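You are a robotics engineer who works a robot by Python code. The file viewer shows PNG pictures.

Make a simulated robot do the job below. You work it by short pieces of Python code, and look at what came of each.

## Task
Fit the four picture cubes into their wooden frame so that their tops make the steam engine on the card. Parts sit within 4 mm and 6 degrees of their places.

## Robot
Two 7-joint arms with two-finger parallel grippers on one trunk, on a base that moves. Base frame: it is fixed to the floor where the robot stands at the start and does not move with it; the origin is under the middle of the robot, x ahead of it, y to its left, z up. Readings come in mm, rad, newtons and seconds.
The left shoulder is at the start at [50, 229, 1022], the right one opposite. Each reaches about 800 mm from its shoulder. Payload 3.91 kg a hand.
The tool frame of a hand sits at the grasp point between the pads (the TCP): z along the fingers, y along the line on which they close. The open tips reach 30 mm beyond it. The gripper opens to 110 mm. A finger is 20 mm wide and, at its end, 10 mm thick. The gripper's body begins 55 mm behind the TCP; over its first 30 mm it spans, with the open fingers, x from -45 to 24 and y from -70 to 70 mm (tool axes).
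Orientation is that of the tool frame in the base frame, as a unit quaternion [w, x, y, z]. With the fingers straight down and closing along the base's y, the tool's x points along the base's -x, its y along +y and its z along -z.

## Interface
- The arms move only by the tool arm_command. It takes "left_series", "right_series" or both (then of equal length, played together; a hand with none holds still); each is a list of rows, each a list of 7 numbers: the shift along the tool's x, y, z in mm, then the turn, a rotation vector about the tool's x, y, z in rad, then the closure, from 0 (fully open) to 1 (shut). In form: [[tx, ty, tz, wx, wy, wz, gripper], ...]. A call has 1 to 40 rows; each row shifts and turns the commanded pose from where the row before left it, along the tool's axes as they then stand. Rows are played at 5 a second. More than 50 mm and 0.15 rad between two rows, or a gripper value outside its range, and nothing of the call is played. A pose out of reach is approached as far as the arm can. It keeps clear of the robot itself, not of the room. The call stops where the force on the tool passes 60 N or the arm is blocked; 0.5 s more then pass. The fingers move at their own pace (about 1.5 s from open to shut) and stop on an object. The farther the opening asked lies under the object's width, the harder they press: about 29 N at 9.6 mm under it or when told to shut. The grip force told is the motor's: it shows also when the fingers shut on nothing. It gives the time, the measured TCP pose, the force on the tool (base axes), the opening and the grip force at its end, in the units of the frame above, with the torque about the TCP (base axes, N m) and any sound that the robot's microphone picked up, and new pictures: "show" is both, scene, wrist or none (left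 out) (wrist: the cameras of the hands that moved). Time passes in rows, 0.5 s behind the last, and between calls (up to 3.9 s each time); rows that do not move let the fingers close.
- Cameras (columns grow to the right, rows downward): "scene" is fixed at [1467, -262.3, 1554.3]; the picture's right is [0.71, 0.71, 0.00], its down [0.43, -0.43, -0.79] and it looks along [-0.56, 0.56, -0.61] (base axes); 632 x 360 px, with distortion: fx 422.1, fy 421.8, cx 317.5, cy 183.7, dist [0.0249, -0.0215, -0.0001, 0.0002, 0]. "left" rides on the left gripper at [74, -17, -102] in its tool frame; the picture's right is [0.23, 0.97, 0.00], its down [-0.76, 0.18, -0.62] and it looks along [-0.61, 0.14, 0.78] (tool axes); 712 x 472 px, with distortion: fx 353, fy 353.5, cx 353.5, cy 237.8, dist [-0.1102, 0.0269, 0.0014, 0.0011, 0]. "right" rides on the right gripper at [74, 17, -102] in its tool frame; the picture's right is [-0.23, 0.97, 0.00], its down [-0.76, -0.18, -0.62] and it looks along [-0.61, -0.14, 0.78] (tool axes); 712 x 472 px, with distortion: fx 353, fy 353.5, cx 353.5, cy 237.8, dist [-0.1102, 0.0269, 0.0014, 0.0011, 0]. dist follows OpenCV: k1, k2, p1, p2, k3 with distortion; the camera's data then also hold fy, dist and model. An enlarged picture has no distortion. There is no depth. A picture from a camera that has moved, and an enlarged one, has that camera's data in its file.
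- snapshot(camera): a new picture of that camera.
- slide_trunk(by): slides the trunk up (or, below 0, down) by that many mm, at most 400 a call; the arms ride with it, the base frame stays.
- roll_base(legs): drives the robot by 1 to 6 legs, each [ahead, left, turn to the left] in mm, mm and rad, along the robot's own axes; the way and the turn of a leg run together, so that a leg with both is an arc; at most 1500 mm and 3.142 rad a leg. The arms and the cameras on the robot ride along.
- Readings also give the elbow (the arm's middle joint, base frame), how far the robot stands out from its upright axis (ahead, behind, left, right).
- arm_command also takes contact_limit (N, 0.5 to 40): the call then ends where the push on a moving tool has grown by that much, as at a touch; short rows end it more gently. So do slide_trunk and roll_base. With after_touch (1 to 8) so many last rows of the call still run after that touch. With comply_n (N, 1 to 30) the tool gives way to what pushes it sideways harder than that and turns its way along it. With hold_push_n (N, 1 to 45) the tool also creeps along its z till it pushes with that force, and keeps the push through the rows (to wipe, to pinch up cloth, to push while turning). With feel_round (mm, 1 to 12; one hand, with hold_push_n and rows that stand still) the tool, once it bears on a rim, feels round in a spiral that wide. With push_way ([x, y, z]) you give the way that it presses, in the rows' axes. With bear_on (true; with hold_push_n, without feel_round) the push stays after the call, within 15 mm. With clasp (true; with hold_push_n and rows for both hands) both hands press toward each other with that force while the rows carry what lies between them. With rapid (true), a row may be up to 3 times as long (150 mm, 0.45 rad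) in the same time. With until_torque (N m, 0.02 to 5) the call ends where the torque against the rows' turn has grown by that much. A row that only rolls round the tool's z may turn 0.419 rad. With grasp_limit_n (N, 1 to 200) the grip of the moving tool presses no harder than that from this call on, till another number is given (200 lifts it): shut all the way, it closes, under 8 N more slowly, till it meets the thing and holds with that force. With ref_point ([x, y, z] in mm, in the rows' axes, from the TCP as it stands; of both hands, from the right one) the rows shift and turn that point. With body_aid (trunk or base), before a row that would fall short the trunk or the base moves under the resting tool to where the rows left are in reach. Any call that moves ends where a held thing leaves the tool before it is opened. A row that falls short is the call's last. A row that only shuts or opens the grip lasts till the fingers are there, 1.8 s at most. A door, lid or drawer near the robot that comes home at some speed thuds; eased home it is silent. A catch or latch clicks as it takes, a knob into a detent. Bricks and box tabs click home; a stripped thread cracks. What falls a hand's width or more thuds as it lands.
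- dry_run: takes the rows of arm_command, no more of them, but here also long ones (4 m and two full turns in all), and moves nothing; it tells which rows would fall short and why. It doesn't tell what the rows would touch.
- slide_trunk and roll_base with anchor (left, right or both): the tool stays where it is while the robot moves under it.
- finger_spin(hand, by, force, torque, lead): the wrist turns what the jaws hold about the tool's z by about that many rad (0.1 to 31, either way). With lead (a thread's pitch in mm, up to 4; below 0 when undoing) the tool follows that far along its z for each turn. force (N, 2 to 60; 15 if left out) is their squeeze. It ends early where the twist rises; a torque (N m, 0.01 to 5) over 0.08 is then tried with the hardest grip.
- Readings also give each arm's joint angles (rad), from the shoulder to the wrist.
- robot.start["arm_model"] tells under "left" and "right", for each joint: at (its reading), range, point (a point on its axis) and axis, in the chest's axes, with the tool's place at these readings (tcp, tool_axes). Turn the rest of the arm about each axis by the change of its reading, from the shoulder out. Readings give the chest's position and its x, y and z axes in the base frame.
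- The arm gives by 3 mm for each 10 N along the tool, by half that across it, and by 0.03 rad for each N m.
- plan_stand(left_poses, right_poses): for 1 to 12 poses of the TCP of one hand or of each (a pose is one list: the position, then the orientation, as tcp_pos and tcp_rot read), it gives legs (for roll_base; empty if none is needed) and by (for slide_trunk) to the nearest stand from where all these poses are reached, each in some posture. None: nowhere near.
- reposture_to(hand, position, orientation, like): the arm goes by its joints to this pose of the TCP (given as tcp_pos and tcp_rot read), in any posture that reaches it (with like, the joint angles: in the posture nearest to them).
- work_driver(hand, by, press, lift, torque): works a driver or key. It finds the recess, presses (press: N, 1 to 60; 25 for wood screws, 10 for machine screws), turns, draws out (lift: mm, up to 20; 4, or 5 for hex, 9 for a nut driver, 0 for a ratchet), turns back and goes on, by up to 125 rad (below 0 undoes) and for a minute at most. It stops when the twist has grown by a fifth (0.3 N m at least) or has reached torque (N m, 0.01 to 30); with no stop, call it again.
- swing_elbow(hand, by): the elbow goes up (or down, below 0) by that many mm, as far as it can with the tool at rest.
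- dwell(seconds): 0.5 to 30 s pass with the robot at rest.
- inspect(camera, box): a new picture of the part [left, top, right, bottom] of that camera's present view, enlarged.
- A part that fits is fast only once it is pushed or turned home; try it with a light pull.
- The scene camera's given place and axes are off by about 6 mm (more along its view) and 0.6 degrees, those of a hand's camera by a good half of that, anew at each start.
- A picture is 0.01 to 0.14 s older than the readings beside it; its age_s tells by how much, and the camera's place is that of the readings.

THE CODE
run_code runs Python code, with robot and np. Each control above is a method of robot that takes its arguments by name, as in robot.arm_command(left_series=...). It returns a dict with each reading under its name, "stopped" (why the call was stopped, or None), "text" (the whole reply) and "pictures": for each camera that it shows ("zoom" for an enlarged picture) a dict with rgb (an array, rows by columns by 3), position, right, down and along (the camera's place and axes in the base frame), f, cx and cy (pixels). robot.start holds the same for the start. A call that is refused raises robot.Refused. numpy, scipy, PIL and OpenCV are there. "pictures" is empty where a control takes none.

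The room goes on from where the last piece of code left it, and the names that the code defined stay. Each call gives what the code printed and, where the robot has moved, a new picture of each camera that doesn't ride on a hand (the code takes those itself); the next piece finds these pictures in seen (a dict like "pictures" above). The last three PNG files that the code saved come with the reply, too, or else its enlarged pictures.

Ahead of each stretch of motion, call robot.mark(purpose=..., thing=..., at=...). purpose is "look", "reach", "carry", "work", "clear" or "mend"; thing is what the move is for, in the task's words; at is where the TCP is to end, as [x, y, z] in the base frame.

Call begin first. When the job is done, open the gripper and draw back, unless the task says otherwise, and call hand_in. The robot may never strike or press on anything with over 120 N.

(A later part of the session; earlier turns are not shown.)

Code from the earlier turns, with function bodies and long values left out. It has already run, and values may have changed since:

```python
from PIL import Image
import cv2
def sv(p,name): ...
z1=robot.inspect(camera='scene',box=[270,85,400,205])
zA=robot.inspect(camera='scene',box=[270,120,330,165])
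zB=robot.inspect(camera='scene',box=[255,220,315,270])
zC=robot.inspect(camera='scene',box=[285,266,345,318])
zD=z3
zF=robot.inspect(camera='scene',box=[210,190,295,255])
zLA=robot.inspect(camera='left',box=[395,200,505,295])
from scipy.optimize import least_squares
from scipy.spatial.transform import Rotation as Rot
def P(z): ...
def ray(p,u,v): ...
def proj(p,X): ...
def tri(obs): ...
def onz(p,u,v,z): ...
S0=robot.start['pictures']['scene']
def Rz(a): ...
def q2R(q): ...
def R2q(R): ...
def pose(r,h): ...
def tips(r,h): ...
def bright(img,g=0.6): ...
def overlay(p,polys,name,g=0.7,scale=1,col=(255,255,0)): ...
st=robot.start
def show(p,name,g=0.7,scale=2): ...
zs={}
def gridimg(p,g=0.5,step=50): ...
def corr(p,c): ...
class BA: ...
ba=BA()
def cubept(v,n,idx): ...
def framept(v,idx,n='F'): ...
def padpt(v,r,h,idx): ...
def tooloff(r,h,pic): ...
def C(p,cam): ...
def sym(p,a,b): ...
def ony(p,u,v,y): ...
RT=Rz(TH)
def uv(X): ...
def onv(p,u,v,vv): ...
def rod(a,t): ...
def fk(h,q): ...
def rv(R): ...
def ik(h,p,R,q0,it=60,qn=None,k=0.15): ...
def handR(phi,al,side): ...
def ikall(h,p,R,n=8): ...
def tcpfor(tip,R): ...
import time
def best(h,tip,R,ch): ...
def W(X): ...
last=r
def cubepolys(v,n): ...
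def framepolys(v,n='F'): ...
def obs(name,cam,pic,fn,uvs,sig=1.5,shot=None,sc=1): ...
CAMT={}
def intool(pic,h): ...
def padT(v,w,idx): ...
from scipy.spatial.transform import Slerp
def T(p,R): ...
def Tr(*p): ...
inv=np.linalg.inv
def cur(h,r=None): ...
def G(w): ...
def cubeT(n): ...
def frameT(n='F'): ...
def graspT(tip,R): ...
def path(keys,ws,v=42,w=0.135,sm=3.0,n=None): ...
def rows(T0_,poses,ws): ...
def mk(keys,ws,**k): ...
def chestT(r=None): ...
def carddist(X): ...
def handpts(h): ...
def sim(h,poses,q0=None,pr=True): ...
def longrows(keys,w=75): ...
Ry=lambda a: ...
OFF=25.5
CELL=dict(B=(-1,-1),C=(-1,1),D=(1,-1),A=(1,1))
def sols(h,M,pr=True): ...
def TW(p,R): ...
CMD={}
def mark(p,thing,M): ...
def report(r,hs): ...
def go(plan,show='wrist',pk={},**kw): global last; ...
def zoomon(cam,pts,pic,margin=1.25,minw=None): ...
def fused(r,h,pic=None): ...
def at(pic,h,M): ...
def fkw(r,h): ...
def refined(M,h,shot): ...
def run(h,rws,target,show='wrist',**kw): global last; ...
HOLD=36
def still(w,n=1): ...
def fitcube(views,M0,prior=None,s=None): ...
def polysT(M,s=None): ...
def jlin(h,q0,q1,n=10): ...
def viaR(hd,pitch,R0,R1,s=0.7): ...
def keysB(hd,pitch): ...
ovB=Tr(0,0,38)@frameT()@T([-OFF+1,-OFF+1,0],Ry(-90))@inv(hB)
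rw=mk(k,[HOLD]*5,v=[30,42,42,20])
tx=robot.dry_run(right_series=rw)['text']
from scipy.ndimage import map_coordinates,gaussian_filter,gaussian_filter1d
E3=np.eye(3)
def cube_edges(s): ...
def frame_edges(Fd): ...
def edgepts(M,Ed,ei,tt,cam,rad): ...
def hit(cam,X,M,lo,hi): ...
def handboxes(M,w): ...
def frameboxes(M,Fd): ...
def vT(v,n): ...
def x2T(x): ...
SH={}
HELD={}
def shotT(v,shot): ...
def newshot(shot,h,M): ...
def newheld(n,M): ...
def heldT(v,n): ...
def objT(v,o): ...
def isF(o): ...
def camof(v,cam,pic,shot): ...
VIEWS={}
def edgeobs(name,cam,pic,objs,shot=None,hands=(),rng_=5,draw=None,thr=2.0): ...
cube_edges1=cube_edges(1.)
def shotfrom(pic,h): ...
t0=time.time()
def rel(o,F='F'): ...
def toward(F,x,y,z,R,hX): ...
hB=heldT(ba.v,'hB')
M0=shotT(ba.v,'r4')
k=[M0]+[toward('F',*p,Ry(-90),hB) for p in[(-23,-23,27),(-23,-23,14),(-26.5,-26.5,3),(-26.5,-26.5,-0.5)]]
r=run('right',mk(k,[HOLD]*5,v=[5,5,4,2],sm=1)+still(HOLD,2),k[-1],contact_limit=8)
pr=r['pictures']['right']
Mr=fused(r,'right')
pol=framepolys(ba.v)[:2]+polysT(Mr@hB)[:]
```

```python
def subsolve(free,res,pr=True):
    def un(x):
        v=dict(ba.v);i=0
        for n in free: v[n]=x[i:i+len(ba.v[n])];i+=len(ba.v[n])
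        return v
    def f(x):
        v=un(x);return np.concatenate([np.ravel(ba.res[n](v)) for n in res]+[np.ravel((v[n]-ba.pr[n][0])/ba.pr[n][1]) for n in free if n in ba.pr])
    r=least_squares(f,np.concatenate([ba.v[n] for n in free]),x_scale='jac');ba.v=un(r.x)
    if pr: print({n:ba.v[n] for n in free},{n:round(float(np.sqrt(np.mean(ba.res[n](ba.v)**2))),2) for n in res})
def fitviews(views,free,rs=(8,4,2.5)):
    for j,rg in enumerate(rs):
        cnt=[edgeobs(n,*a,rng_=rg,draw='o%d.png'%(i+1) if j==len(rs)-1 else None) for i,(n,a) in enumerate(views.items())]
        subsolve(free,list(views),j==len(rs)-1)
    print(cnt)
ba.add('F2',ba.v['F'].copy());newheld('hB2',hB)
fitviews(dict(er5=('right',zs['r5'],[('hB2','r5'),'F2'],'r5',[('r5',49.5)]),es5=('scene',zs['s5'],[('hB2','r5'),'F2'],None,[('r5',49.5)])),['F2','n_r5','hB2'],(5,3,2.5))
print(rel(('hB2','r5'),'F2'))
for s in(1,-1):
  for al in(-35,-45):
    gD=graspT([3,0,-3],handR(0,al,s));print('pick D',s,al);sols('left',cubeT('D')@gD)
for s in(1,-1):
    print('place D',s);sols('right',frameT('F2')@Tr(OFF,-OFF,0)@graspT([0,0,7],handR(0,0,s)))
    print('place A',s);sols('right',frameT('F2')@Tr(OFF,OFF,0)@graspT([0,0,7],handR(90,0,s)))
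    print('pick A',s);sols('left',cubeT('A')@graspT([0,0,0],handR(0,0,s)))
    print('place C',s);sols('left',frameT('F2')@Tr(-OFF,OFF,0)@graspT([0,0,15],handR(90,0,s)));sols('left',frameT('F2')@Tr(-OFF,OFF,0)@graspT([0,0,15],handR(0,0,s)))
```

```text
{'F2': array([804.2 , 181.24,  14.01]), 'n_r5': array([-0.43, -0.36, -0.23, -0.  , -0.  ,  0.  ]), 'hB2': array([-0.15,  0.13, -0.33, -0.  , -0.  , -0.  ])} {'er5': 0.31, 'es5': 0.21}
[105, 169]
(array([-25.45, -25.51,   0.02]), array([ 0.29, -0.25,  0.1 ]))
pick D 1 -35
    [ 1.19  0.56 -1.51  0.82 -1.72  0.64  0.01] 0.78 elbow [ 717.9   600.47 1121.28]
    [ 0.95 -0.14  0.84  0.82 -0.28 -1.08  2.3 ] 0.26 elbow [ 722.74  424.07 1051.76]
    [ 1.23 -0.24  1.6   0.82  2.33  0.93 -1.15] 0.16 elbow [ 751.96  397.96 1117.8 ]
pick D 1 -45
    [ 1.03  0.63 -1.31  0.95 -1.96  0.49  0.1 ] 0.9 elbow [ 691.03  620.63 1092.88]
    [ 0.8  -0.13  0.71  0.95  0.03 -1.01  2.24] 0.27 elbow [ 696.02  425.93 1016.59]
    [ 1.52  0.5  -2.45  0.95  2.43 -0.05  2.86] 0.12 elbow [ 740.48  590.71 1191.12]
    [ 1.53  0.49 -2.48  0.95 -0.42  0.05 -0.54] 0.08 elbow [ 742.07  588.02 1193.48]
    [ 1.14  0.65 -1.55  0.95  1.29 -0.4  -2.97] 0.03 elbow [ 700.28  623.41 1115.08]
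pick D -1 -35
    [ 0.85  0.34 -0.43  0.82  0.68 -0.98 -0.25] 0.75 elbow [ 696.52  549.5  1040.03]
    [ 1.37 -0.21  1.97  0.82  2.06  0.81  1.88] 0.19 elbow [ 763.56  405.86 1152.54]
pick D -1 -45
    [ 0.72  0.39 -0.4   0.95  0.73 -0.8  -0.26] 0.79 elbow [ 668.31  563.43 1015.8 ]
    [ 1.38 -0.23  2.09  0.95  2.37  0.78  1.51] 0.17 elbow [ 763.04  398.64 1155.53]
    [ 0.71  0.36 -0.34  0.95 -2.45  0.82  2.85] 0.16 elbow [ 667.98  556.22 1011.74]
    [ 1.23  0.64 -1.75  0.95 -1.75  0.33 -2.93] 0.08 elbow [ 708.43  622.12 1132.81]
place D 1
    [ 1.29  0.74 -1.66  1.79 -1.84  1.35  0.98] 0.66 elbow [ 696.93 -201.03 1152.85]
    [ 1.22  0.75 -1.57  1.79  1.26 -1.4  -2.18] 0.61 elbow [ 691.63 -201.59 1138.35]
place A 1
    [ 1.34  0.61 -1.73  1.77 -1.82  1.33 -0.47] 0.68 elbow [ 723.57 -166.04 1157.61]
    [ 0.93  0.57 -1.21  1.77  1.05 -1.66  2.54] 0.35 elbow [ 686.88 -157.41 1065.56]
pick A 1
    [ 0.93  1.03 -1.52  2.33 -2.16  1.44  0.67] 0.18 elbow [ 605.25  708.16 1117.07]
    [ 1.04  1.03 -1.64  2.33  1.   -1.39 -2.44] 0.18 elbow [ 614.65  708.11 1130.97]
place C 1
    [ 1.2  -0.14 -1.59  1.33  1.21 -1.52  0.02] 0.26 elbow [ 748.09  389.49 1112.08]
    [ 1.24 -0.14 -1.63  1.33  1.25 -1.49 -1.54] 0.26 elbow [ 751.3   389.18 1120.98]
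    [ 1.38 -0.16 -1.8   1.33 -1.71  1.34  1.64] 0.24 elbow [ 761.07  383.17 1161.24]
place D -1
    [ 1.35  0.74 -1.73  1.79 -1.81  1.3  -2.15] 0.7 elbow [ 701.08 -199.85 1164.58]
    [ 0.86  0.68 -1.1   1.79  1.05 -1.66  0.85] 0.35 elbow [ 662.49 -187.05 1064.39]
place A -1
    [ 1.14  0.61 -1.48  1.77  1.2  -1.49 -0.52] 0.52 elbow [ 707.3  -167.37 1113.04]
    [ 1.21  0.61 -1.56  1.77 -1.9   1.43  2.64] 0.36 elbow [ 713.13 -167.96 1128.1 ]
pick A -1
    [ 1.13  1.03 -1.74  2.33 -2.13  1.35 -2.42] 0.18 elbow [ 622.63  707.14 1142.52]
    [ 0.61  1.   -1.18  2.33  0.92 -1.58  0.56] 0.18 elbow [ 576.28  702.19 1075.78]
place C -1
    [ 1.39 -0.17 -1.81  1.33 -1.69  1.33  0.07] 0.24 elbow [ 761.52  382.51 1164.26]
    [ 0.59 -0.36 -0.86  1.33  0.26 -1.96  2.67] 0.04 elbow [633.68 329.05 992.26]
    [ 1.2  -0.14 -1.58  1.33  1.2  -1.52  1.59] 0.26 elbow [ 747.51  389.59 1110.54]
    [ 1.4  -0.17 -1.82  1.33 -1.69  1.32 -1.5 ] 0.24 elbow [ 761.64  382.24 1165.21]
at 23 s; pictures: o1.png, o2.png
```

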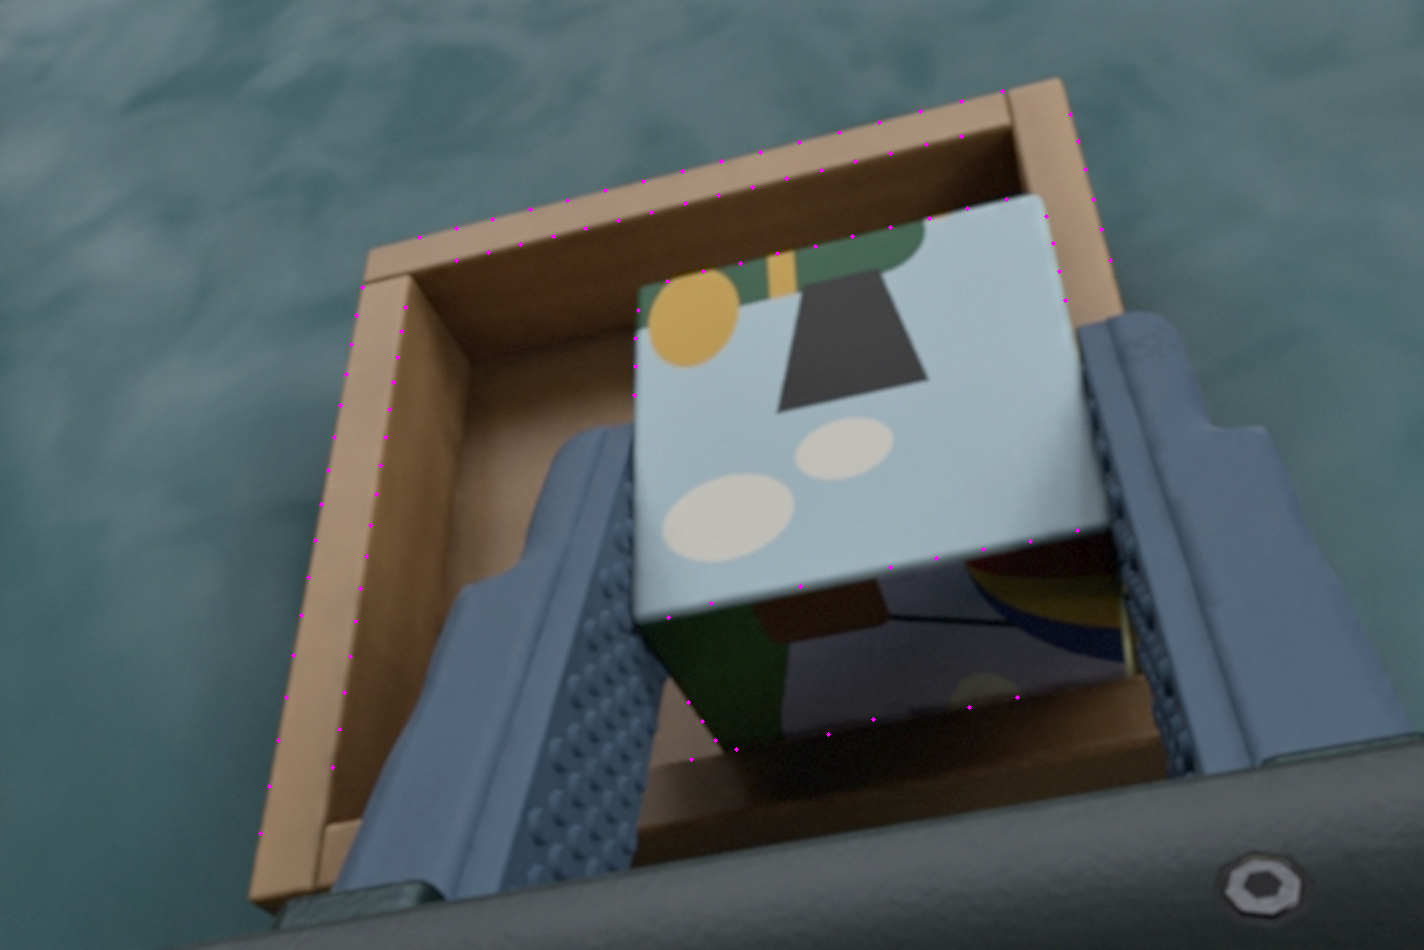

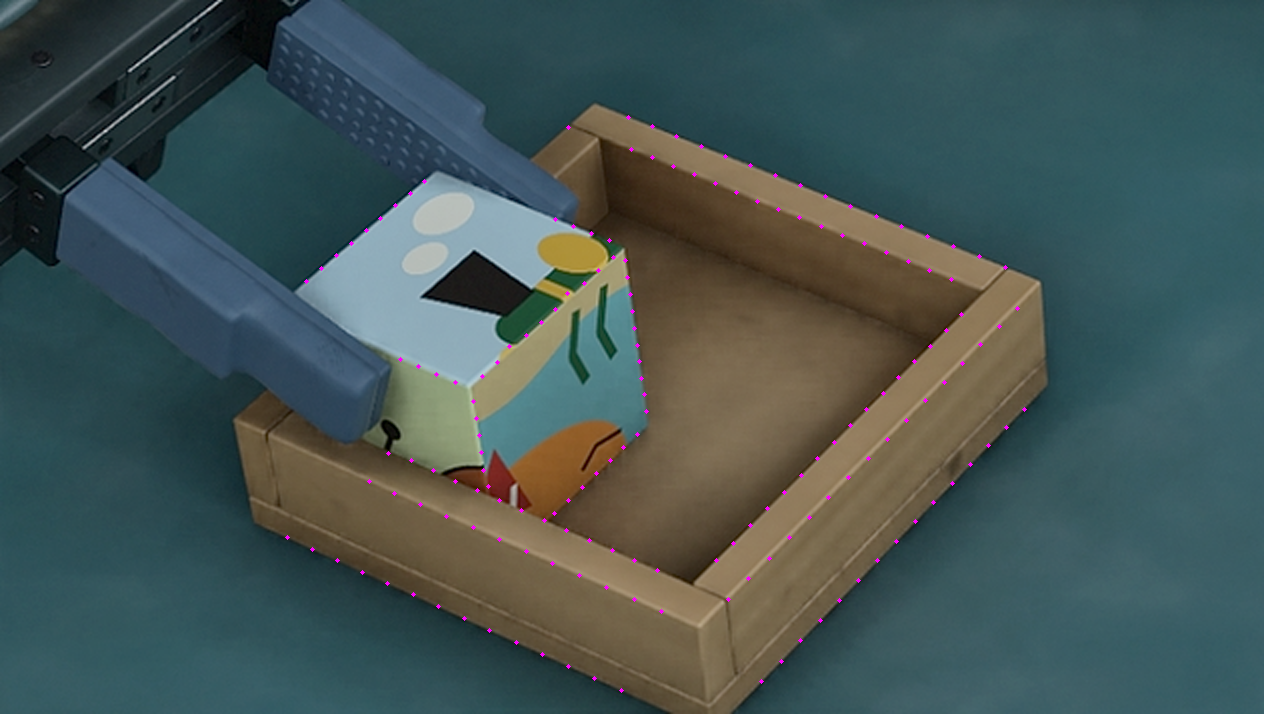

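```python
RF=dict(B=Ry(-90),D=np.array([[0,-1,0],[-1,0,0],[0,0,-1.]]).T,A=np.array([[0,0,1],[0,-1,0],[1,0,0.]]).T,C=np.array([[0,0,1],[-1,0,0],[0,-1,0.]]).T)
def ang(a,b): return np.linalg.norm(rv(a[:3,:3].T@b[:3,:3]))
def ikN(h,M,j7=0):
    L=inv(chestT())@M;return ik(h,L[:3,3],L[:3,:3],[0.7,0.7,-0.9,1.9,1.3,-1.1,j7],it=25)
def search(hp,gp,pick,hr,recs,prev,pos,n=60000,top=6,maxik=120):
    Rs=Rot.random(n,random_state=1).as_matrix();c=[]
    sg=lambda h:1 if h=='right' else -1
    for tag,gr,place in recs:
        zp=(Rs@gp[:3,2])@RT;zr=(Rs@gr[:3,2])@RT
        ok=(zp[:,1]*sg(hp)>0.2)&(zr[:,1]*sg(hr)>0.2)&(zp[:,2]<0.15)&(zr[:,2]<0.15)&(zp[:,0]>-.2)&(zr[:,0]>-.2)
        for R in Rs[ok]:
            H=T(W(pos),R);c.append((ang(pick,H@gp)+ang(H@gr,place)+0.5*ang(prev,H@gr),tag,gr,H))
    c.sort(key=lambda x:x[0]);out=[]
    for cost,tag,gr,H in c[:maxik*3:3]:
        qp,ep,mp,_=ikN(hp,H@gp);qr,er,mr,_=ikN(hr,H@gr)
        if ep+er<3: out.append((cost+2*sum(max(0,0.8-abs(q[5]))+max(0,q[4]-2.0)+max(0,abs(q[6])-2.3) for q in(qp,qr)),cost,tag,gr,H,qp,qr))
    out.sort(key=lambda x:x[0])
    for o in out[:top]: print('%.2f %.2f'%o[:2],o[2],'zp',uv((o[4]@gp)[:3,2]),'xp',uv((o[4]@gp)[:3,0]),'zr',uv((o[4]@o[3])[:3,2]),'xr',uv((o[4]@o[3])[:3,0]),'\n      ',o[5],o[6])
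    return out
def recs(n,phi,d):
    return [(s,inv(T([0,0,0],RF[n]))@graspT([0,0,d],handR(phi,0,s)),frameT('F2')@Tr(CELL[n][0]*OFF,CELL[n][1]*OFF,0)@graspT([0,0,d],handR(phi,0,s))) for s in(1,-1)]
gD=graspT([3,0,-3],handR(0,-40,-1))
print('D');oD=search('left',gD,cubeT('D')@gD,'right',recs('D',0,7),cur('right'),[860,200,1160])
gA=graspT([0,0,-3],handR(0,0,-1))
print('A');oA=search('left',gA,cubeT('A')@gA,'right',recs('A',90,7),recs('D',0,7)[1][2],[790,190,1100])
for s in(1,-1):
    gC=graspT([3,0,-3],handR(0,-35,s))
    print('C',s);oC=search('right',gC,cubeT('C')@gC,'left',recs('C',0,15),oA[0][4]@gA,[860,150,1120],top=3)
```

```text
D
3.57 3.57 1 zp [-0.05 -0.99  0.14] xp [-0.86  0.11  0.5 ] zr [ 0.59  0.69 -0.43] xr [0.51 0.1  0.85] 
       [ 0.57  0.31 -0.42  1.77  1.98 -1.08  1.11] [ 1.47  0.94 -1.32  2.36  0.93 -0.81 -2.01]
3.58 3.56 1 zp [-0.14 -0.99 -0.01] xp [-0.7   0.09  0.71] zr [ 0.56  0.7  -0.45] xr [ 0.7  -0.11  0.71] 
       [ 0.72  0.37 -0.51  1.7   2.01 -1.17  1.41] [ 1.38  0.93 -1.2   2.34  1.03 -0.85 -1.81]
3.58 3.49 1 zp [-0.17 -0.98  0.07] xp [-0.8   0.18  0.57] zr [ 0.65  0.63 -0.42] xr [ 0.57 -0.04  0.82] 
       [ 0.68  0.31 -0.45  1.66  2.05 -1.22  1.17] [ 1.44  0.9  -1.29  2.4   0.81 -0.93 -1.75]
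3.61 3.51 1 zp [-0.16 -0.98  0.12] xp [-0.9   0.2   0.38] zr [ 0.71  0.62 -0.34] xr [0.4  0.05 0.92] 
       [ 0.64  0.28 -0.42  1.66  2.05 -1.22  0.93] [ 1.46  0.91 -1.39  2.45  0.57 -0.92 -1.78]
3.61 3.55 1 zp [-0.07 -0.99  0.08] xp [-0.87  0.1   0.49] zr [ 0.61  0.7  -0.37] xr [0.49 0.03 0.87] 
       [ 0.63  0.34 -0.44  1.75  1.98 -1.11  1.12] [ 1.44  0.96 -1.33  2.39  0.8  -0.77 -1.9 ]
3.62 3.62 1 zp [-0.01 -1.    0.05] xp [-0.7   0.05  0.72] zr [ 0.46  0.74 -0.5 ] xr [0.72 0.03 0.7 ] 
       [ 0.63  0.39 -0.48  1.81  1.94 -1.02  1.46] [ 1.35  0.92 -1.13  2.26  1.28 -0.87 -2.11]
A
3.07 3.07 1 zp [-0.17 -0.91 -0.38] xp [-0.2   0.4  -0.89] zr [-0.2   0.4  -0.89] xr [-0.97  0.07  0.25] 
       [ 0.8   0.56 -0.75  1.97  1.81 -1.14 -0.44] [ 1.5   0.61 -1.22  1.88  1.92 -1.53  1.44]
3.09 3.09 1 zp [-0.11 -0.91 -0.39] xp [-0.15  0.41 -0.9 ] zr [-0.15  0.41 -0.9 ] xr [-0.98  0.04  0.18] 
       [ 0.81  0.59 -0.77  2.03  1.75 -1.09 -0.43] [ 1.51  0.63 -1.22  1.92  1.88 -1.51  1.41]
3.11 3.11 1 zp [-0.16 -0.71 -0.69] xp [-0.14  0.71 -0.69] zr [-0.14  0.71 -0.69] xr [-0.98  0.01  0.21] 
       [ 1.19  0.55 -1.03  1.95  1.76 -1.28 -0.21] [ 1.14  0.76 -0.92  2.01  1.88 -1.34  1.27]
3.11 3.11 1 zp [-0.11 -0.93 -0.36] xp [-0.03  0.36 -0.93] zr [-0.03  0.36 -0.93] xr [-0.99  0.1   0.07] 
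       [ 0.77  0.58 -0.74  2.02  1.77 -1.09 -0.59] [ 1.56  0.63 -1.26  2.01  1.79 -1.49  1.52]
3.12 3.12 1 zp [-0.18 -0.71 -0.68] xp [-0.03  0.7  -0.72] zr [-0.03  0.7  -0.72] xr [-0.98  0.11  0.15] 
       [ 1.19  0.54 -1.02  1.92  1.79 -1.29 -0.35] [ 1.15  0.8  -0.92  2.11  1.77 -1.28  1.4 ]
3.13 3.13 1 zp [-0.19 -0.9  -0.39] xp [ 0.08  0.38 -0.92] zr [ 0.08  0.38 -0.92] xr [-0.98  0.2  -0.  ] 
       [ 0.83  0.55 -0.76  1.96  1.83 -1.17 -0.72] [ 1.55  0.66 -1.24  2.11  1.68 -1.45  1.67]
C 1
3.47 3.42 -1 zp [ 0.64  0.76 -0.06] xp [-0.31  0.32  0.89] zr [-0.12 -0.7  -0.7 ] xr [-0.7   0.56 -0.44] 
       [ 0.11  0.35 -0.13  2.35  1.02 -0.91  2.33] [ 1.32  0.38 -1.03  1.62  1.77 -1.35  0.34]
3.48 3.45 -1 zp [ 0.24  0.97 -0.06] xp [-0.14  0.1   0.99] zr [-0.03 -0.64 -0.77] xr [-0.96  0.23 -0.16] 
       [ 0.44  0.79 -0.42  2.03  2.   -0.79  2.07] [ 1.4   0.38 -1.1   1.68  1.69 -1.34  0.96]
3.50 3.41 -1 zp [0.32 0.94 0.14] xp [-0.29 -0.04  0.96] zr [ 0.05 -0.5  -0.86] xr [-0.9   0.35 -0.26] 
       [ 0.22  0.6  -0.26  2.04  1.99 -0.75  1.82] [ 1.54  0.34 -1.21  1.68  1.65 -1.4   0.91]
C -1
3.41 3.41 -1 zp [ 0.3   0.95 -0.1 ] xp [ 0.06 -0.13 -0.99] zr [-0.12 -0.65 -0.75] xr [-0.95  0.29 -0.1 ] 
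       [ 0.38  0.7  -0.3   2.08  1.77 -0.87 -0.83] [ 1.38  0.36 -1.07  1.59  1.78 -1.39  0.87]
3.41 3.41 -1 zp [0.32 0.94 0.14] xp [ 0.29  0.04 -0.96] zr [ 0.05 -0.5  -0.86] xr [-0.9   0.35 -0.26] 
       [ 0.19  0.44 -0.14  2.04  1.85 -0.9  -1.25] [ 1.54  0.34 -1.21  1.68  1.65 -1.4   0.91]
3.42 3.42 -1 zp [0.21 0.97 0.1 ] xp [ 0.17  0.06 -0.98] zr [ 0.02 -0.51 -0.86] xr [-0.96  0.22 -0.15] 
       [ 0.28  0.45 -0.15  1.96  1.91 -1.05 -1.15] [ 1.53  0.33 -1.2   1.65  1.68 -1.41  1.05]
at 23 s; pictures: none, as the robot has not moved
```

```python
pickD=cubeT('D')@gD
for back in(60,):
  preD=Tr(0,0,35)@pickD@Tr(0,0,-45)
  L=inv(chestT())@preD
  for like in([0.9,0.6,-0.7,1.2,0.8,-0.9,-0.2],[1.1,0.7,-1.0,1.2,1.0,-0.8,-0.1]):
    q1,e,m,_=ik('left',L[:3,3],L[:3,:3],like,qn=like);print(q1,e,m);jlin('left',last['left_joint angles'],q1,8)
    sim('left',path([preD,pickD],[0,0])[0],q1)
```

```text
[ 0.81  0.62 -0.65  1.24  0.86 -1.01  0.02] 8.038873388460929e-14 1.0020003026364055
0.0 [ 860.05  572.12 1288.83] [ 0.  0. -1.] wrist [ 859.73  571.88 1478.83] elbow [ 578.7   661.43 1420.54] low 438 card 227
0.1 [ 853.93  685.32 1276.95] [ 0.17 -0.   -0.99] wrist [ 821.48  686.07 1464.15] elbow [ 532.18  707.27 1385.11] low 423 card 261
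0.2 [ 838.59  777.09 1232.46] [ 0.28  0.   -0.96] wrist [ 785.12  776.38 1414.78] elbow [ 498.28  740.24 1332.26] low 376 card 297
0.4 [ 830.76  834.22 1160.56] [ 0.35  0.   -0.94] wrist [ 765.    833.48 1338.82] elbow [ 482.51  758.5  1268.35] low 301 card 317
0.5 [ 843.12  849.27 1075.54] [ 0.38 -0.01 -0.92] wrist [ 770.01  851.46 1250.9 ] elbow [ 487.59  761.01 1201.41] low 215 card 302
0.6 [880.53 820.91 995.91] [ 0.42 -0.04 -0.91] wrist [ 801.17  828.48 1168.38] elbow [ 513.    747.59 1139.94] low 134 card 262
0.8 [939.16 752.77 939.1 ] [ 0.46 -0.08 -0.88] wrist [ 851.44  766.93 1107.04] elbow [ 555.03  718.99 1091.65] low 78 card 201
0.9 [1008.12  651.46  917.34] [ 0.53 -0.11 -0.84] wrist [ 907.63  673.07 1077.14] elbow [ 607.37  676.75 1062.18] low 60 card 130
1.0 [1072.03  524.89  935.53] [ 0.62 -0.16 -0.77] wrist [ 953.97  556.1  1081.08] elbow [ 662.11  623.18 1054.37] low 85 card 55
left 5 q [ 0.85  0.48 -0.7   0.9   0.89 -0.8  -0.13] margin 0.86 err 0.0 card 27 low 43 elbow [ 685.38  582.91 1047.29]
[ 0.97  0.74 -0.99  1.24  1.02 -0.86  0.15] 1.2710574864626038e-13 1.1396599014023268
0.0 [ 860.05  572.12 1288.83] [ 0.  0. -1.] wrist [ 859.73  571.88 1478.83] elbow [ 578.7   661.43 1420.54] low 438 card 227
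0.1 [ 853.27  687.15 1275.94] [ 0.17 -0.   -0.99] wrist [ 821.05  687.73 1463.19] elbow [ 530.14  705.09 1389.27] low 422 card 262
0.2 [ 836.94  779.73 1229.8 ] [ 0.28  0.   -0.96] wrist [ 783.98  778.98 1412.27] elbow [ 495.05  737.4  1340.28] low 372 card 298
0.4 [ 829.15  835.75 1155.9 ] [ 0.34  0.   -0.94] wrist [ 764.19  835.43 1334.45] elbow [ 479.17  756.65 1280.18] low 296 card 319
0.5 [ 843.15  847.97 1069.88] [ 0.38 -0.02 -0.92] wrist [ 770.95  851.09 1245.6 ] elbow [ 485.25  761.81 1217.4 ] low 208 card 295
0.6 [882.92 816.3  991.36] [ 0.41 -0.05 -0.91] wrist [ 804.33  824.99 1164.12] elbow [ 512.52  752.67 1160.83] low 129 card 254
0.8 [942.98 746.13 937.47] [ 0.46 -0.08 -0.88] wrist [ 855.62  761.15 1105.52] elbow [ 556.88  729.78 1118.28] low 76 card 197
0.9 [1011.07  645.88  918.37] [ 0.53 -0.12 -0.84] wrist [ 910.5   667.84 1078.07] elbow [ 611.53  694.46 1095.33] low 60 card 122
1.0 [1072.03  524.89  935.53] [ 0.62 -0.16 -0.77] wrist [ 953.96  556.11 1081.07] elbow [ 668.2   648.61 1094.41] low 85 card 55
left 5 q [ 0.92  0.54 -0.93  0.9   1.02 -0.73 -0.06] margin 0.86 err 0.0 card 34 low 43 elbow [ 690.31  597.44 1066.15]
at 23 s; pictures: none, as the robot has not moved
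```

```python
r1full=dict(st['pictures']['right']);r1full=camof(ba.v,'right',r1full,'r1')
Ktop=tri([(C(z1,'scene'),358,26),(r1full,617,76)]);print(uv(Ktop[0]),Ktop[1])
Kb=onz(C(z1,'scene'),430,243,821.2);print(uv(Kb))
K1=Ktop[0];edge=[Kb+(K1-Kb)*s for s in np.linspace(0,1,30)]
def circ(c,rad,cam):
    d=c-cam;d/=np.linalg.norm(d);a=np.cross(d,[0,0,1]);a/=np.linalg.norm(a);b=np.cross(d,a)
    return np.array([c+rad*(np.cos(t)*a+np.sin(t)*b) for t in np.linspace(0,6.28,40)])
pts=fk('right',last['right_joint angles'])[2]@chestT()[:3,:3].T+chestT()[:3,3]
z=robot.inspect(camera='scene',box=[0,110,250,250])
overlay(C(z,'scene'),[circ(c,55,S0['position']) for c in(pts[5],(pts[3]+pts[5])/2,pts[3])],'o1.png',0.5,2)
for al in(30,35,40):
    g=graspT([3,0,-3],handR(0,-al,-1));L=inv(chestT())@cubeT('D')@g
    for like in([0.8,0.4,-0.4,0.9,0.7,-0.9,-0.2],[1.0,0.6,-1.0,0.9,1.0,-0.8,-0.1],[1.1,0.6,-1.3,0.9,1.2,-0.7,-0.0]):
        q,e,m,pts=ik('left',L[:3,3],L[:3,:3],like,qn=like);pts=pts@chestT()[:3,:3].T+chestT()[:3,3]
        print(al,q,'forearm',min(np.linalg.norm(pts[4]+(pts[5]-pts[4])*s-x) for s in np.linspace(0,1,15) for x in edge).round(),'wrist',min(np.linalg.norm(pts[5]-x) for x in edge).round())
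```

```text
[ 836.42  477.57 1034.76] [np.float64(0.7975499525048125), np.float64(0.7975499525048119)]
[931.34 484.16 821.2 ]
30 [ 0.93  0.32 -0.47  0.71  0.68 -1.04 -0.26] forearm 70.0 wrist 171.0
30 [ 1.05  0.45 -0.99  0.71  1.08 -0.9  -0.12] forearm 93.0 wrist 171.0
30 [ 1.14  0.48 -1.27  0.71  1.29 -0.82 -0.08] forearm 103.0 wrist 171.0
35 [ 0.85  0.35 -0.45  0.82  0.7  -0.97 -0.25] forearm 76.0 wrist 156.0
35 [ 0.99  0.5  -0.98  0.82  1.06 -0.81 -0.08] forearm 99.0 wrist 156.0
35 [ 1.1   0.55 -1.27  0.82  1.26 -0.72 -0.02] forearm 107.0 wrist 156.0
40 [ 0.78  0.38 -0.42  0.9   0.71 -0.89 -0.25] forearm 79.0 wrist 141.0
40 [ 0.94  0.55 -0.97  0.9   1.04 -0.72 -0.05] forearm 101.0 wrist 141.0
40 [ 1.06  0.59 -1.27  0.9   1.22 -0.61  0.04] forearm 109.0 wrist 141.0
at 23 s; pictures: o1.png
```

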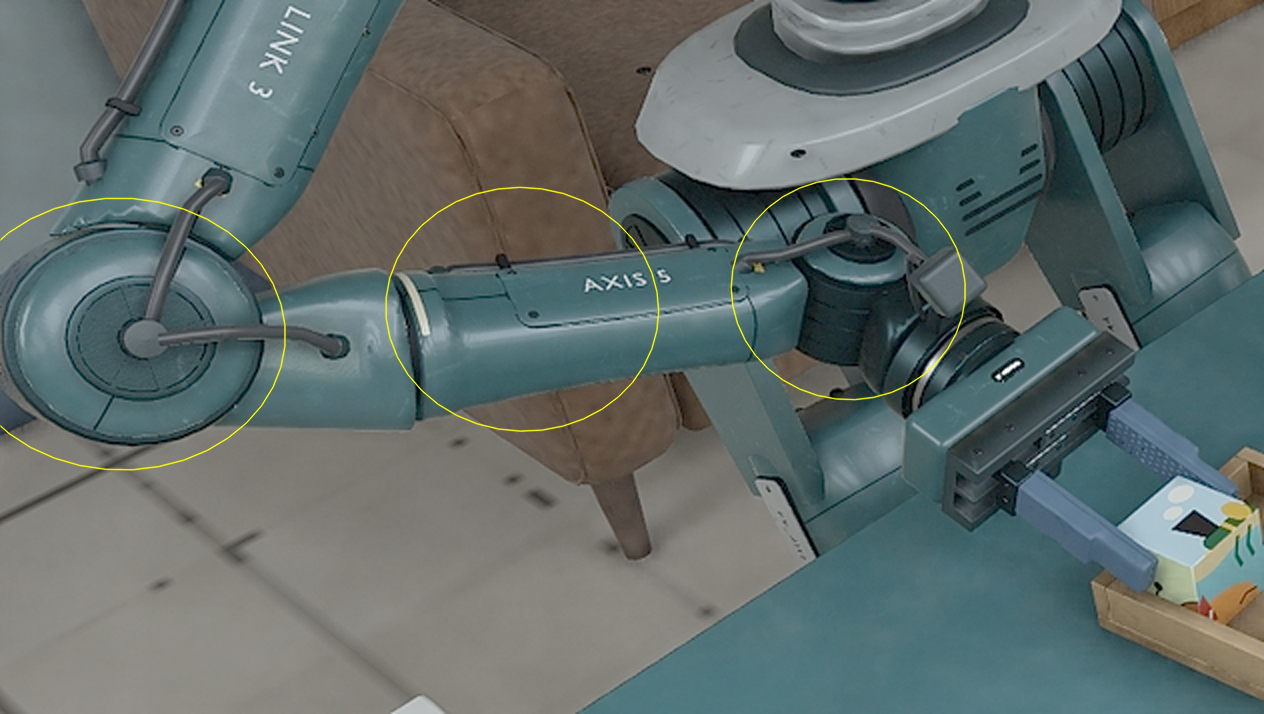

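```python
def frameR(z,x):
    z=np.array(z,float);z/=np.linalg.norm(z);x=np.array(x,float);x-=z*(x@z);x/=np.linalg.norm(x);return RT@np.array([x,np.cross(z,x),z]).T
HD=T(W([865,200,1150]),frameR([-0.07,-0.99,-0.05],[-0.68,0.05,0.73])@gD[:3,:3].T)
rD=recs('D',0,7)[0][1]
waitD=HD@rD@Tr(0,0,-70)
M0=shotT(ba.v,'r5')
k=[M0,Tr(0,0,55)@M0,waitD]
rw=still(74)+mk(k,[74,74,74],v=[25,42])
q=sim('right',path(k,[74]*3)[0]);q=sim('right',path([waitD,HD@rD,Tr(0,0,80)@recs('D',0,7)[0][2],recs('D',0,7)[0][2]],[74]*4)[0],q)
tx=robot.dry_run(right_series=rw+longrows([waitD,HD@rD,Tr(0,0,80)@recs('D',0,7)[0][2],recs('D',0,7)[0][2]]))['text'];print(tx)
if tx.startswith('every'):
    mark('clear','picture cube with the chimney',waitD)
    r=run('right',rw,waitD,show=None)
    if r['stopped'] is None:
        mark('reach','picture cube with the small wheels',pickD)
        last=robot.reposture_to(hand='left',position=[float(x) for x in preD[:3,3]],orientation=[float(x) for x in R2q(preD[:3,:3])],like=[0.97,0.74,-0.99,1.24,1.02,-0.86,0.15]);CMD['left']=preD;report(last,['left'])
        pl=robot.snapshot(camera='left')['pictures']['left'];Ml=fused(last,'left',pl);newshot('l6','left',Ml)
        zs['l6']=zoomon('left',np.vstack(cubepolys(ba.v,'D')),pl,1.4)
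        overlay(C(at(zs['l6'],'left',Ml),'left'),cubepolys(ba.v,'D'),'o1.png',scale=2)
```

```text
right 11 q [ 1.19  1.16 -0.92  2.39  1.42 -0.79 -2.14] margin 0.00 err 87.8 card 145 low 39 elbow [ 599.15 -283.45 1181.97]
right 15 q [ 1.22  0.75 -1.57  1.79  1.26 -1.4  -2.18] margin 0.13 err 0.0 card 112 low 125 elbow [ 691.81 -201.59 1138.85]
right hand would fall short: row 6, 7, 8, 9, 10, 11, 12, 13, 14, 15 (row 6: joint 4 at its end (1 is at the shoulder); short by 8.0 mm and 0.017 rad; another posture of the arm reaches the last pose; with body_aid the robot looks for a place from which the rows are in reach)
at 23 s; pictures: scene
```

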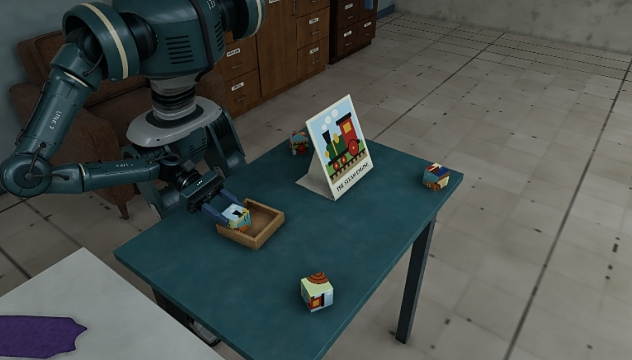

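```python
HD=T(W([915,200,1180]),frameR([-0.03,-0.99,-0.1],[-0.6,0.0,0.8])@gD[:3,:3].T)
waitD=HD@rD@Tr(0,0,-70)
def mid(A,B,s,d=(0,0,0)): return T(A[:3,3]*(1-s)+B[:3,3]*s+W(d),Slerp([0,1],Rot.from_matrix([A[:3,:3],B[:3,:3]]))(s).as_matrix())
up=Tr(0,0,45)@M0
k=[M0,up,mid(up,waitD,0.35,(45,0,0)),waitD]
rw=still(74)+mk(k,[74]*4,v=[25,42,42])
rest=[waitD,HD@rD,Tr(0,0,80)@recs('D',0,7)[0][2],recs('D',0,7)[0][2]]
q=sim('right',path(k,[74]*4)[0]);q=sim('right',path(rest,[74]*4)[0],q)
tx=robot.dry_run(right_series=rw+longrows(rest))['text'];print(tx)
if tx.startswith('every'):
    mark('clear','picture cube with the chimney',waitD)
    r=run('right',rw,waitD,show=None)
    if r['stopped'] is None:
        mark('reach','picture cube with the small wheels',pickD)
        last=robot.reposture_to(hand='left',position=[float(x) for x in preD[:3,3]],orientation=[float(x) for x in R2q(preD[:3,:3])],like=[0.97,0.74,-0.99,1.24,1.02,-0.86,0.15]);CMD['left']=preD;report(last,['left'])
        pl=robot.snapshot(camera='left')['pictures']['left'];Ml=fused(last,'left',pl);newshot('l6','left',Ml)
        zs['l6']=zoomon('left',np.vstack(cubepolys(ba.v,'D')),pl,1.4)
        overlay(C(at(zs['l6'],'left',Ml),'left'),cubepolys(ba.v,'D'),'o1.png',scale=2)
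```

```text
right 13 q [ 1.26  1.01 -0.88  2.09  1.71 -0.89 -2.37] margin 0.07 err 0.0 card 151 low 38 elbow [ 637.83 -260.72 1179.21]
right 15 q [ 1.21  0.75 -1.56  1.79  1.26 -1.4  -2.18] margin 0.43 err 0.0 card 124 low 125 elbow [ 691.16 -201.58 1137.09]
every row is in reach
t 26.5 stopped None {"right joints allow a turn about the tool's z of": [5.411, -0.524]}
right [ 847.2  231.2 1226.3] err [-0.34 -0.01 -0.16] [-0.21  0.18 -0.01] F [0.1, 1.2, 0.3] w 74.5 0.0 q [1.34, 1.044, -0.986, 2.091, 1.738, -0.846, -2.374] elbow [ 634.34 -267.94 1190.7 ]
chest [380.8, 278.4, 1222.4]
t 30.2 stopped None {}
left [990.5 665.1 935.3] err [-0.5  -0.23 -0.23] [ 0.13  0.04 -0.33] F [0.8, 0.0, -0.2] w 109.9 0.1 q [0.944, 0.726, -0.951, 1.239, 0.998, -0.88, 0.136] elbow [ 667.87  647.16 1089.8 ]
chest [380.8, 278.4, 1222.5]
at 30 s; pictures: scene, o1.png
```

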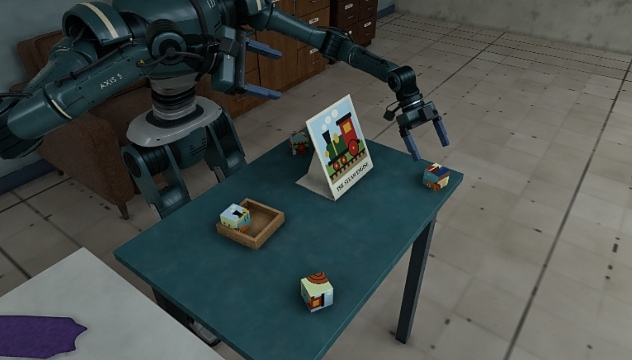

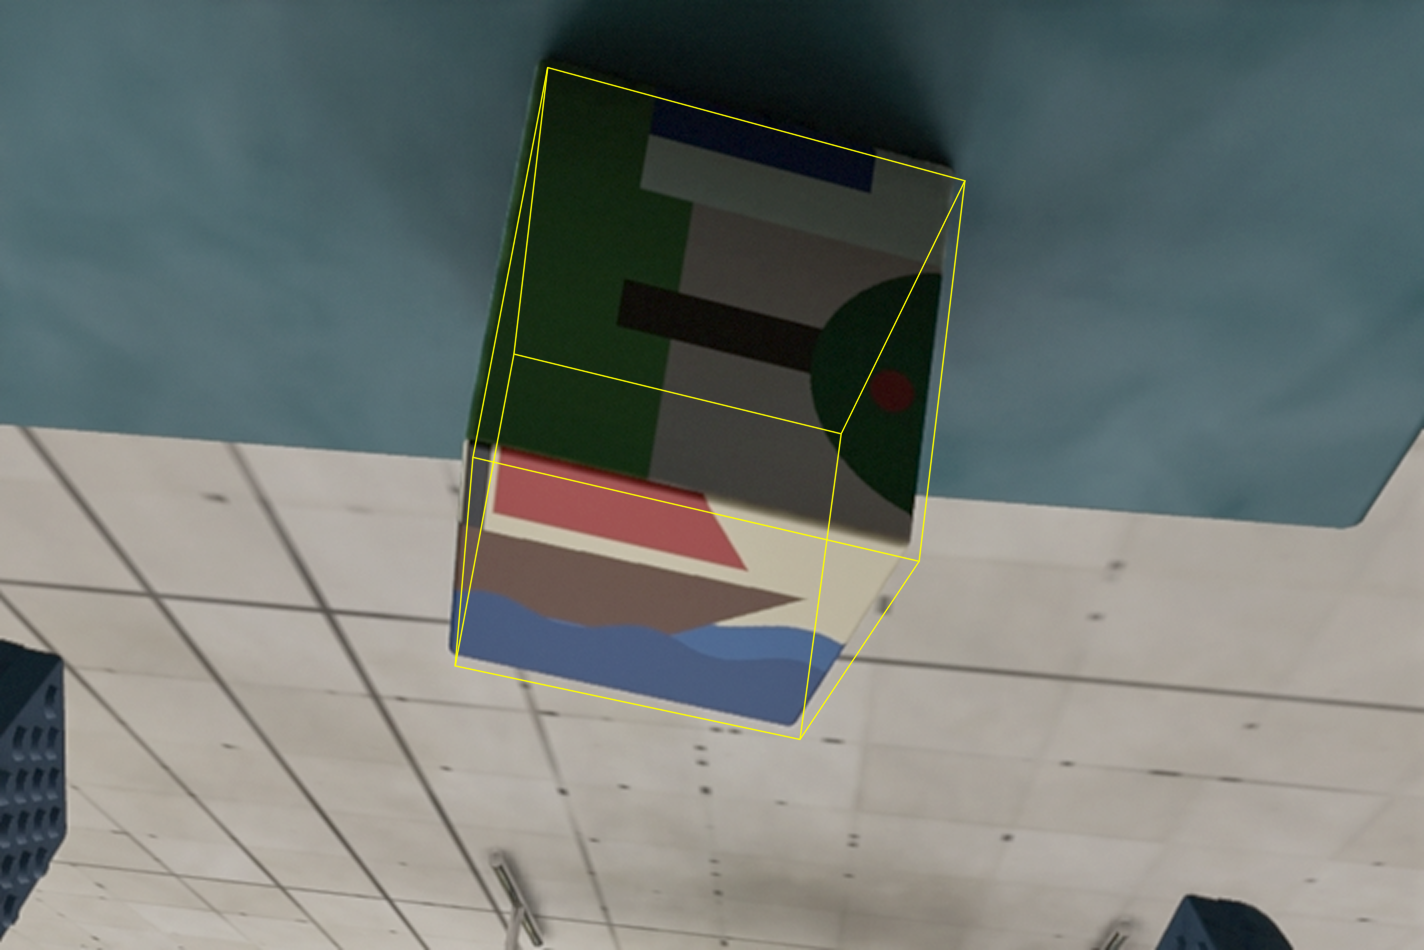

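```python
obs('tmp','left',at(zs['l6'],'left',Ml),lambda v:cubept(v,'D',[(-1,-1,-1),(-1,1,-1),(-1,-1,1),(-1,1,1),(1,-1,1),(1,1,1)]),[(538,57),(956,166),(464,439),(911,544),(447,653),(793,728)],shot='l6',sc=2)
subsolve(['n_l6'],['tmp']);ba.res.pop('tmp')
ba.add('pB',[*(frameT('F2')@[-25.5,-25.5,0,1])[:2],14.0]);ba.add('F3',ba.v['F2'].copy())
zs['s6']=zoomon('scene',np.vstack(framepolys(ba.v,'F2')+polysT(vT(ba.v,'pB'))),S0,1.15)
fitviews(dict(el6=('left',zs['l6'],['D'],'l6'),es6=('scene',zs['s6'],['pB','F3'])),['n_l6','pB','F3'],(5,3,2.5))
ba.solve(False);print({n:ba.v[n] for n in['c_left','D','zt','S','Fd','F2','F3','n_l6']},rel('pB','F3'))
pickD=cubeT('D')@gD;M0=shotT(ba.v,'l6')
k=[M0,pickD@Tr(0,0,-25),pickD]
r=run('left',mk(k,[90,76,76],v=22,sm=2)+still(76),pickD,show=None)
if r['stopped'] is None:
    r=run('left',still(HOLD),pickD)
pl=r['pictures']['left'];Ml=fused(r,'left');newshot('l7','left',Ml);print(Ml[:3,3]-pickD[:3,3])
zs['l7']=zoomon('left',np.vstack(cubepolys(ba.v,'D')),pl)
overlay(C(at(zs['l7'],'left',Ml),'left'),polysT(Ml@inv(gD)),'o1.png',scale=2)
```

```text
{'n_l6': array([ 0.82,  1.4 ,  0.11, -0.  ,  0.  ,  0.  ])} {'tmp': 0.61}
{'n_l6': array([ 0.85,  1.11,  0.31, -0.  ,  0.  ,  0.  ]), 'pB': array([785.83, 150.16,  14.24]), 'F3': array([803.99, 181.35,  14.03])} {'el6': 0.45, 'es6': 0.27}
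[69, 208]
{'c_left': array([ 2.11, -2.97,  1.38, -0.01, -0.  , -0.  ]), 'D': array([1035.96,  659.15,   -7.16]), 'zt': array([820.96]), 'S': array([49.72]), 'Fd': array([119.7 ,  29.27, 101.44,   7.86]), 'F2': array([804.14, 181.09,  13.99]), 'F3': array([803.92, 181.19,  14.01]), 'n_l6': array([ 0.35,  0.87,  0.2 , -0.  ,  0.  ,  0.  ])} (array([-25.19, -25.84,   0.  ]), array([0.  , 0.  , 0.21]))
t 31.9 stopped None {"left joints allow a turn about the tool's z of": [2.967, -4.189]}
left [1021.5  661.3  864.4] err [ 1.7   0.12 -1.44] [ 0.13  0.04 -0.24] F [-0.3, -0.7, 0.4] w 75.5 0.1 q [0.935, 0.536, -0.958, 0.88, 1.044, -0.712, -0.063] elbow [ 690.66  595.39 1068.7 ]
chest [380.8, 278.4, 1222.5]
t 32.9 stopped None {'left_mean force': [0.14, 0.08, -0.03], 'right_mean force': [-0.1, 0.02, 0.3], "left joints allow a turn about the tool's z of": [2.967, -4.189]}
left [1021.5  661.4  864.5] err [ 1.7   0.22 -1.34] [ 0.12 -0.07  0.13] F [-0.4, 0.4, 0.0] w 49.4 29.3 q [0.935, 0.536, -0.958, 0.88, 1.042, -0.712, -0.063] elbow [ 690.66  595.39 1068.7 ]
chest [380.8, 278.4, 1222.5]
[ 1.67  0.04 -1.58]
at 33 s; pictures: scene, o2.png, o1.png
```

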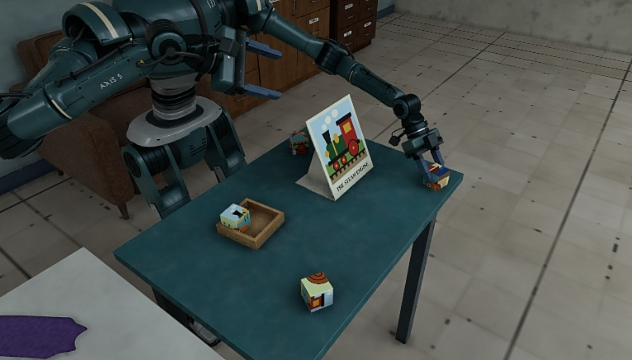

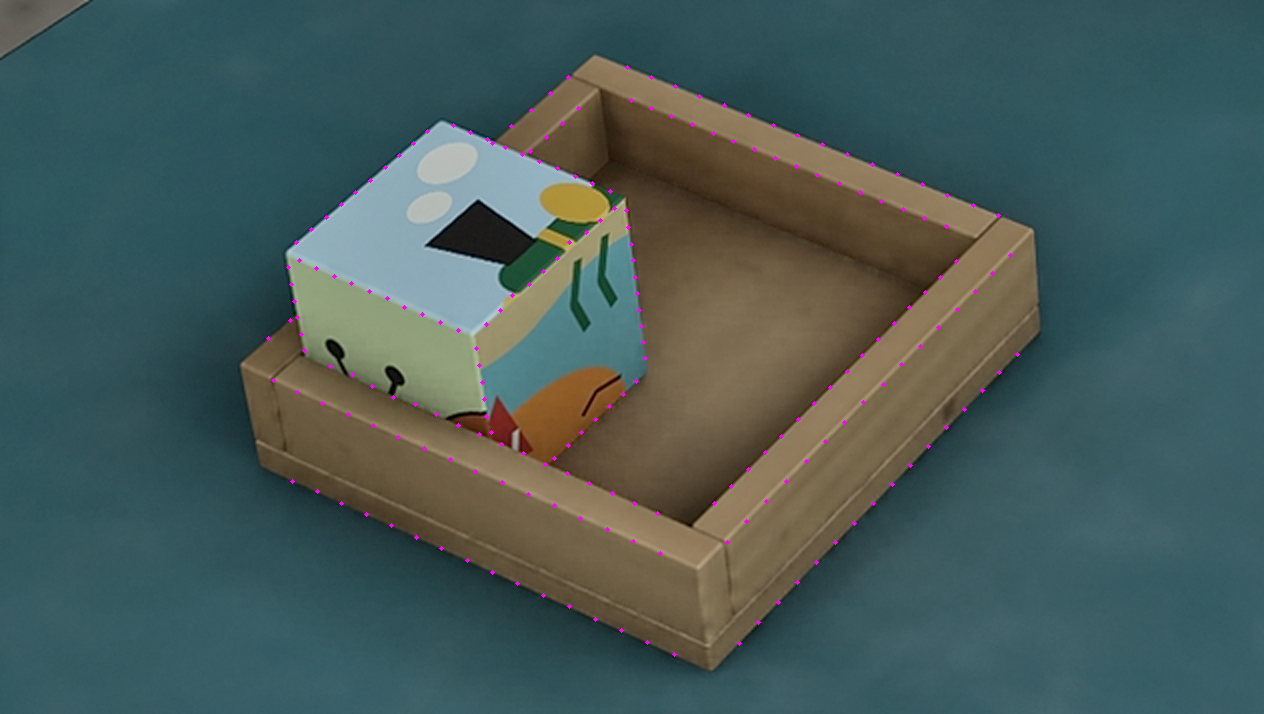

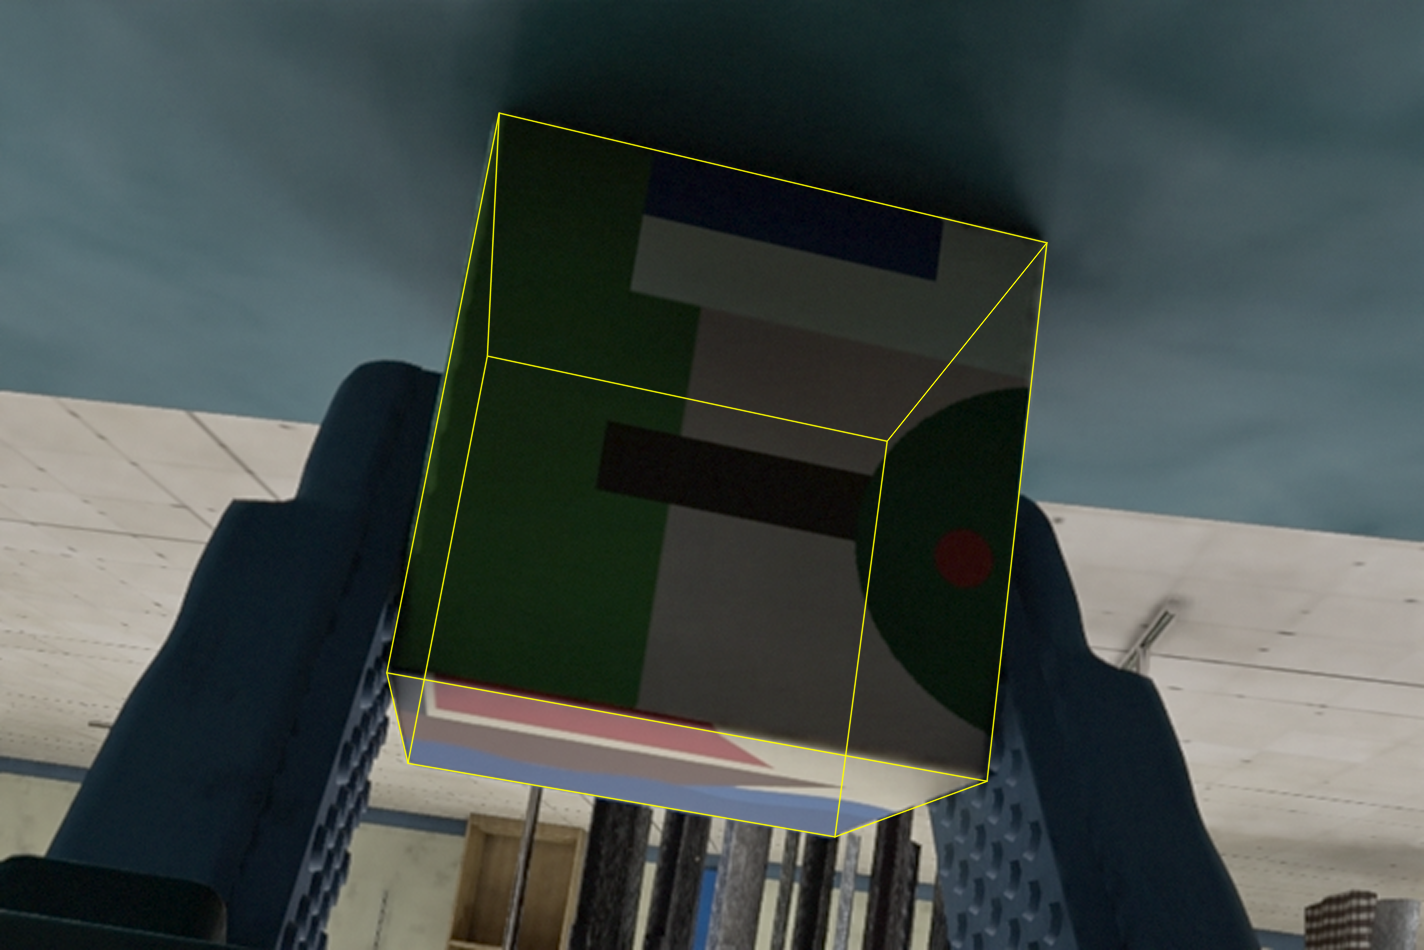

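```python
giveD=HD@gD
M0=mid(pickD,Ml,0.3)
k=[M0,Tr(*W([-10,0,70]))@M0,mid(M0,giveD,0.2,(-20,35,190)),mid(M0,giveD,0.7,(0,0,90)),giveD]
ps=path(k,[HOLD]*5)[0]
q=sim('left',ps)
rw=mk(k,[HOLD]*5,v=[30,42,42,36])
tx=robot.dry_run(left_series=rw)['text'];print(tx)
q=None
for i in range(0,len(ps),2): q=sim('left',ps[i:i+2],q)
```

```text
left 22 q [ 0.9   0.39 -0.59  1.57  1.96 -1.12  1.61] margin 0.47 err 0.0 card 21 low 50 elbow [ 703.35  561.41 1055.82]
every row is in reach
left 2 q [ 0.93  0.58 -0.93  1.    1.   -0.79  0.01] margin 0.89 err 0.0 card 37 low 50 elbow [ 686.63  611.08 1073.23]
left 2 q [ 1.    0.67 -0.88  1.19  1.04 -1.01  0.12] margin 1.00 err 0.0 card 51 low 103 elbow [ 683.59  633.26 1095.49]
left 2 q [ 1.12  0.7  -0.84  1.27  1.18 -1.25  0.23] margin 0.75 err 0.0 card 75 low 191 elbow [ 690.97  643.32 1126.98]
left 2 q [ 1.25  0.7  -0.83  1.26  1.35 -1.44  0.37] margin 0.56 err 0.0 card 111 low 274 elbow [ 702.81  641.69 1157.39]
left 2 q [ 1.31  0.65 -0.84  1.23  1.52 -1.53  0.55] margin 0.48 err 0.0 card 143 low 310 elbow [ 713.87  630.86 1169.49]
left 2 q [ 1.32  0.61 -0.84  1.22  1.68 -1.54  0.76] margin 0.47 err 0.0 card 141 low 317 elbow [ 722.02  618.72 1169.15]
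left 2 q [ 1.29  0.56 -0.81  1.25  1.82 -1.51  0.98] margin 0.48 err 0.0 card 126 low 314 elbow [ 727.36  606.67 1160.03]
left 2 q [ 1.21  0.52 -0.76  1.31  1.92 -1.43  1.19] margin 0.53 err 0.0 card 102 low 307 elbow [ 727.98  595.53 1139.59]
left 2 q [ 1.09  0.48 -0.69  1.42  1.97 -1.3   1.38] margin 0.64 err 0.0 card 72 low 295 elbow [ 720.79  585.33 1106.71]
left 2 q [ 0.96  0.43 -0.63  1.53  1.98 -1.16  1.55] margin 0.78 err 0.0 card 37 low 288 elbow [ 709.25  571.2  1071.76]
left 2 q [ 0.9   0.39 -0.59  1.57  1.96 -1.12  1.61] margin 0.79 err 0.0 card 21 low 286 elbow [ 703.35  561.41 1055.82]
at 33 s; pictures: scene
```

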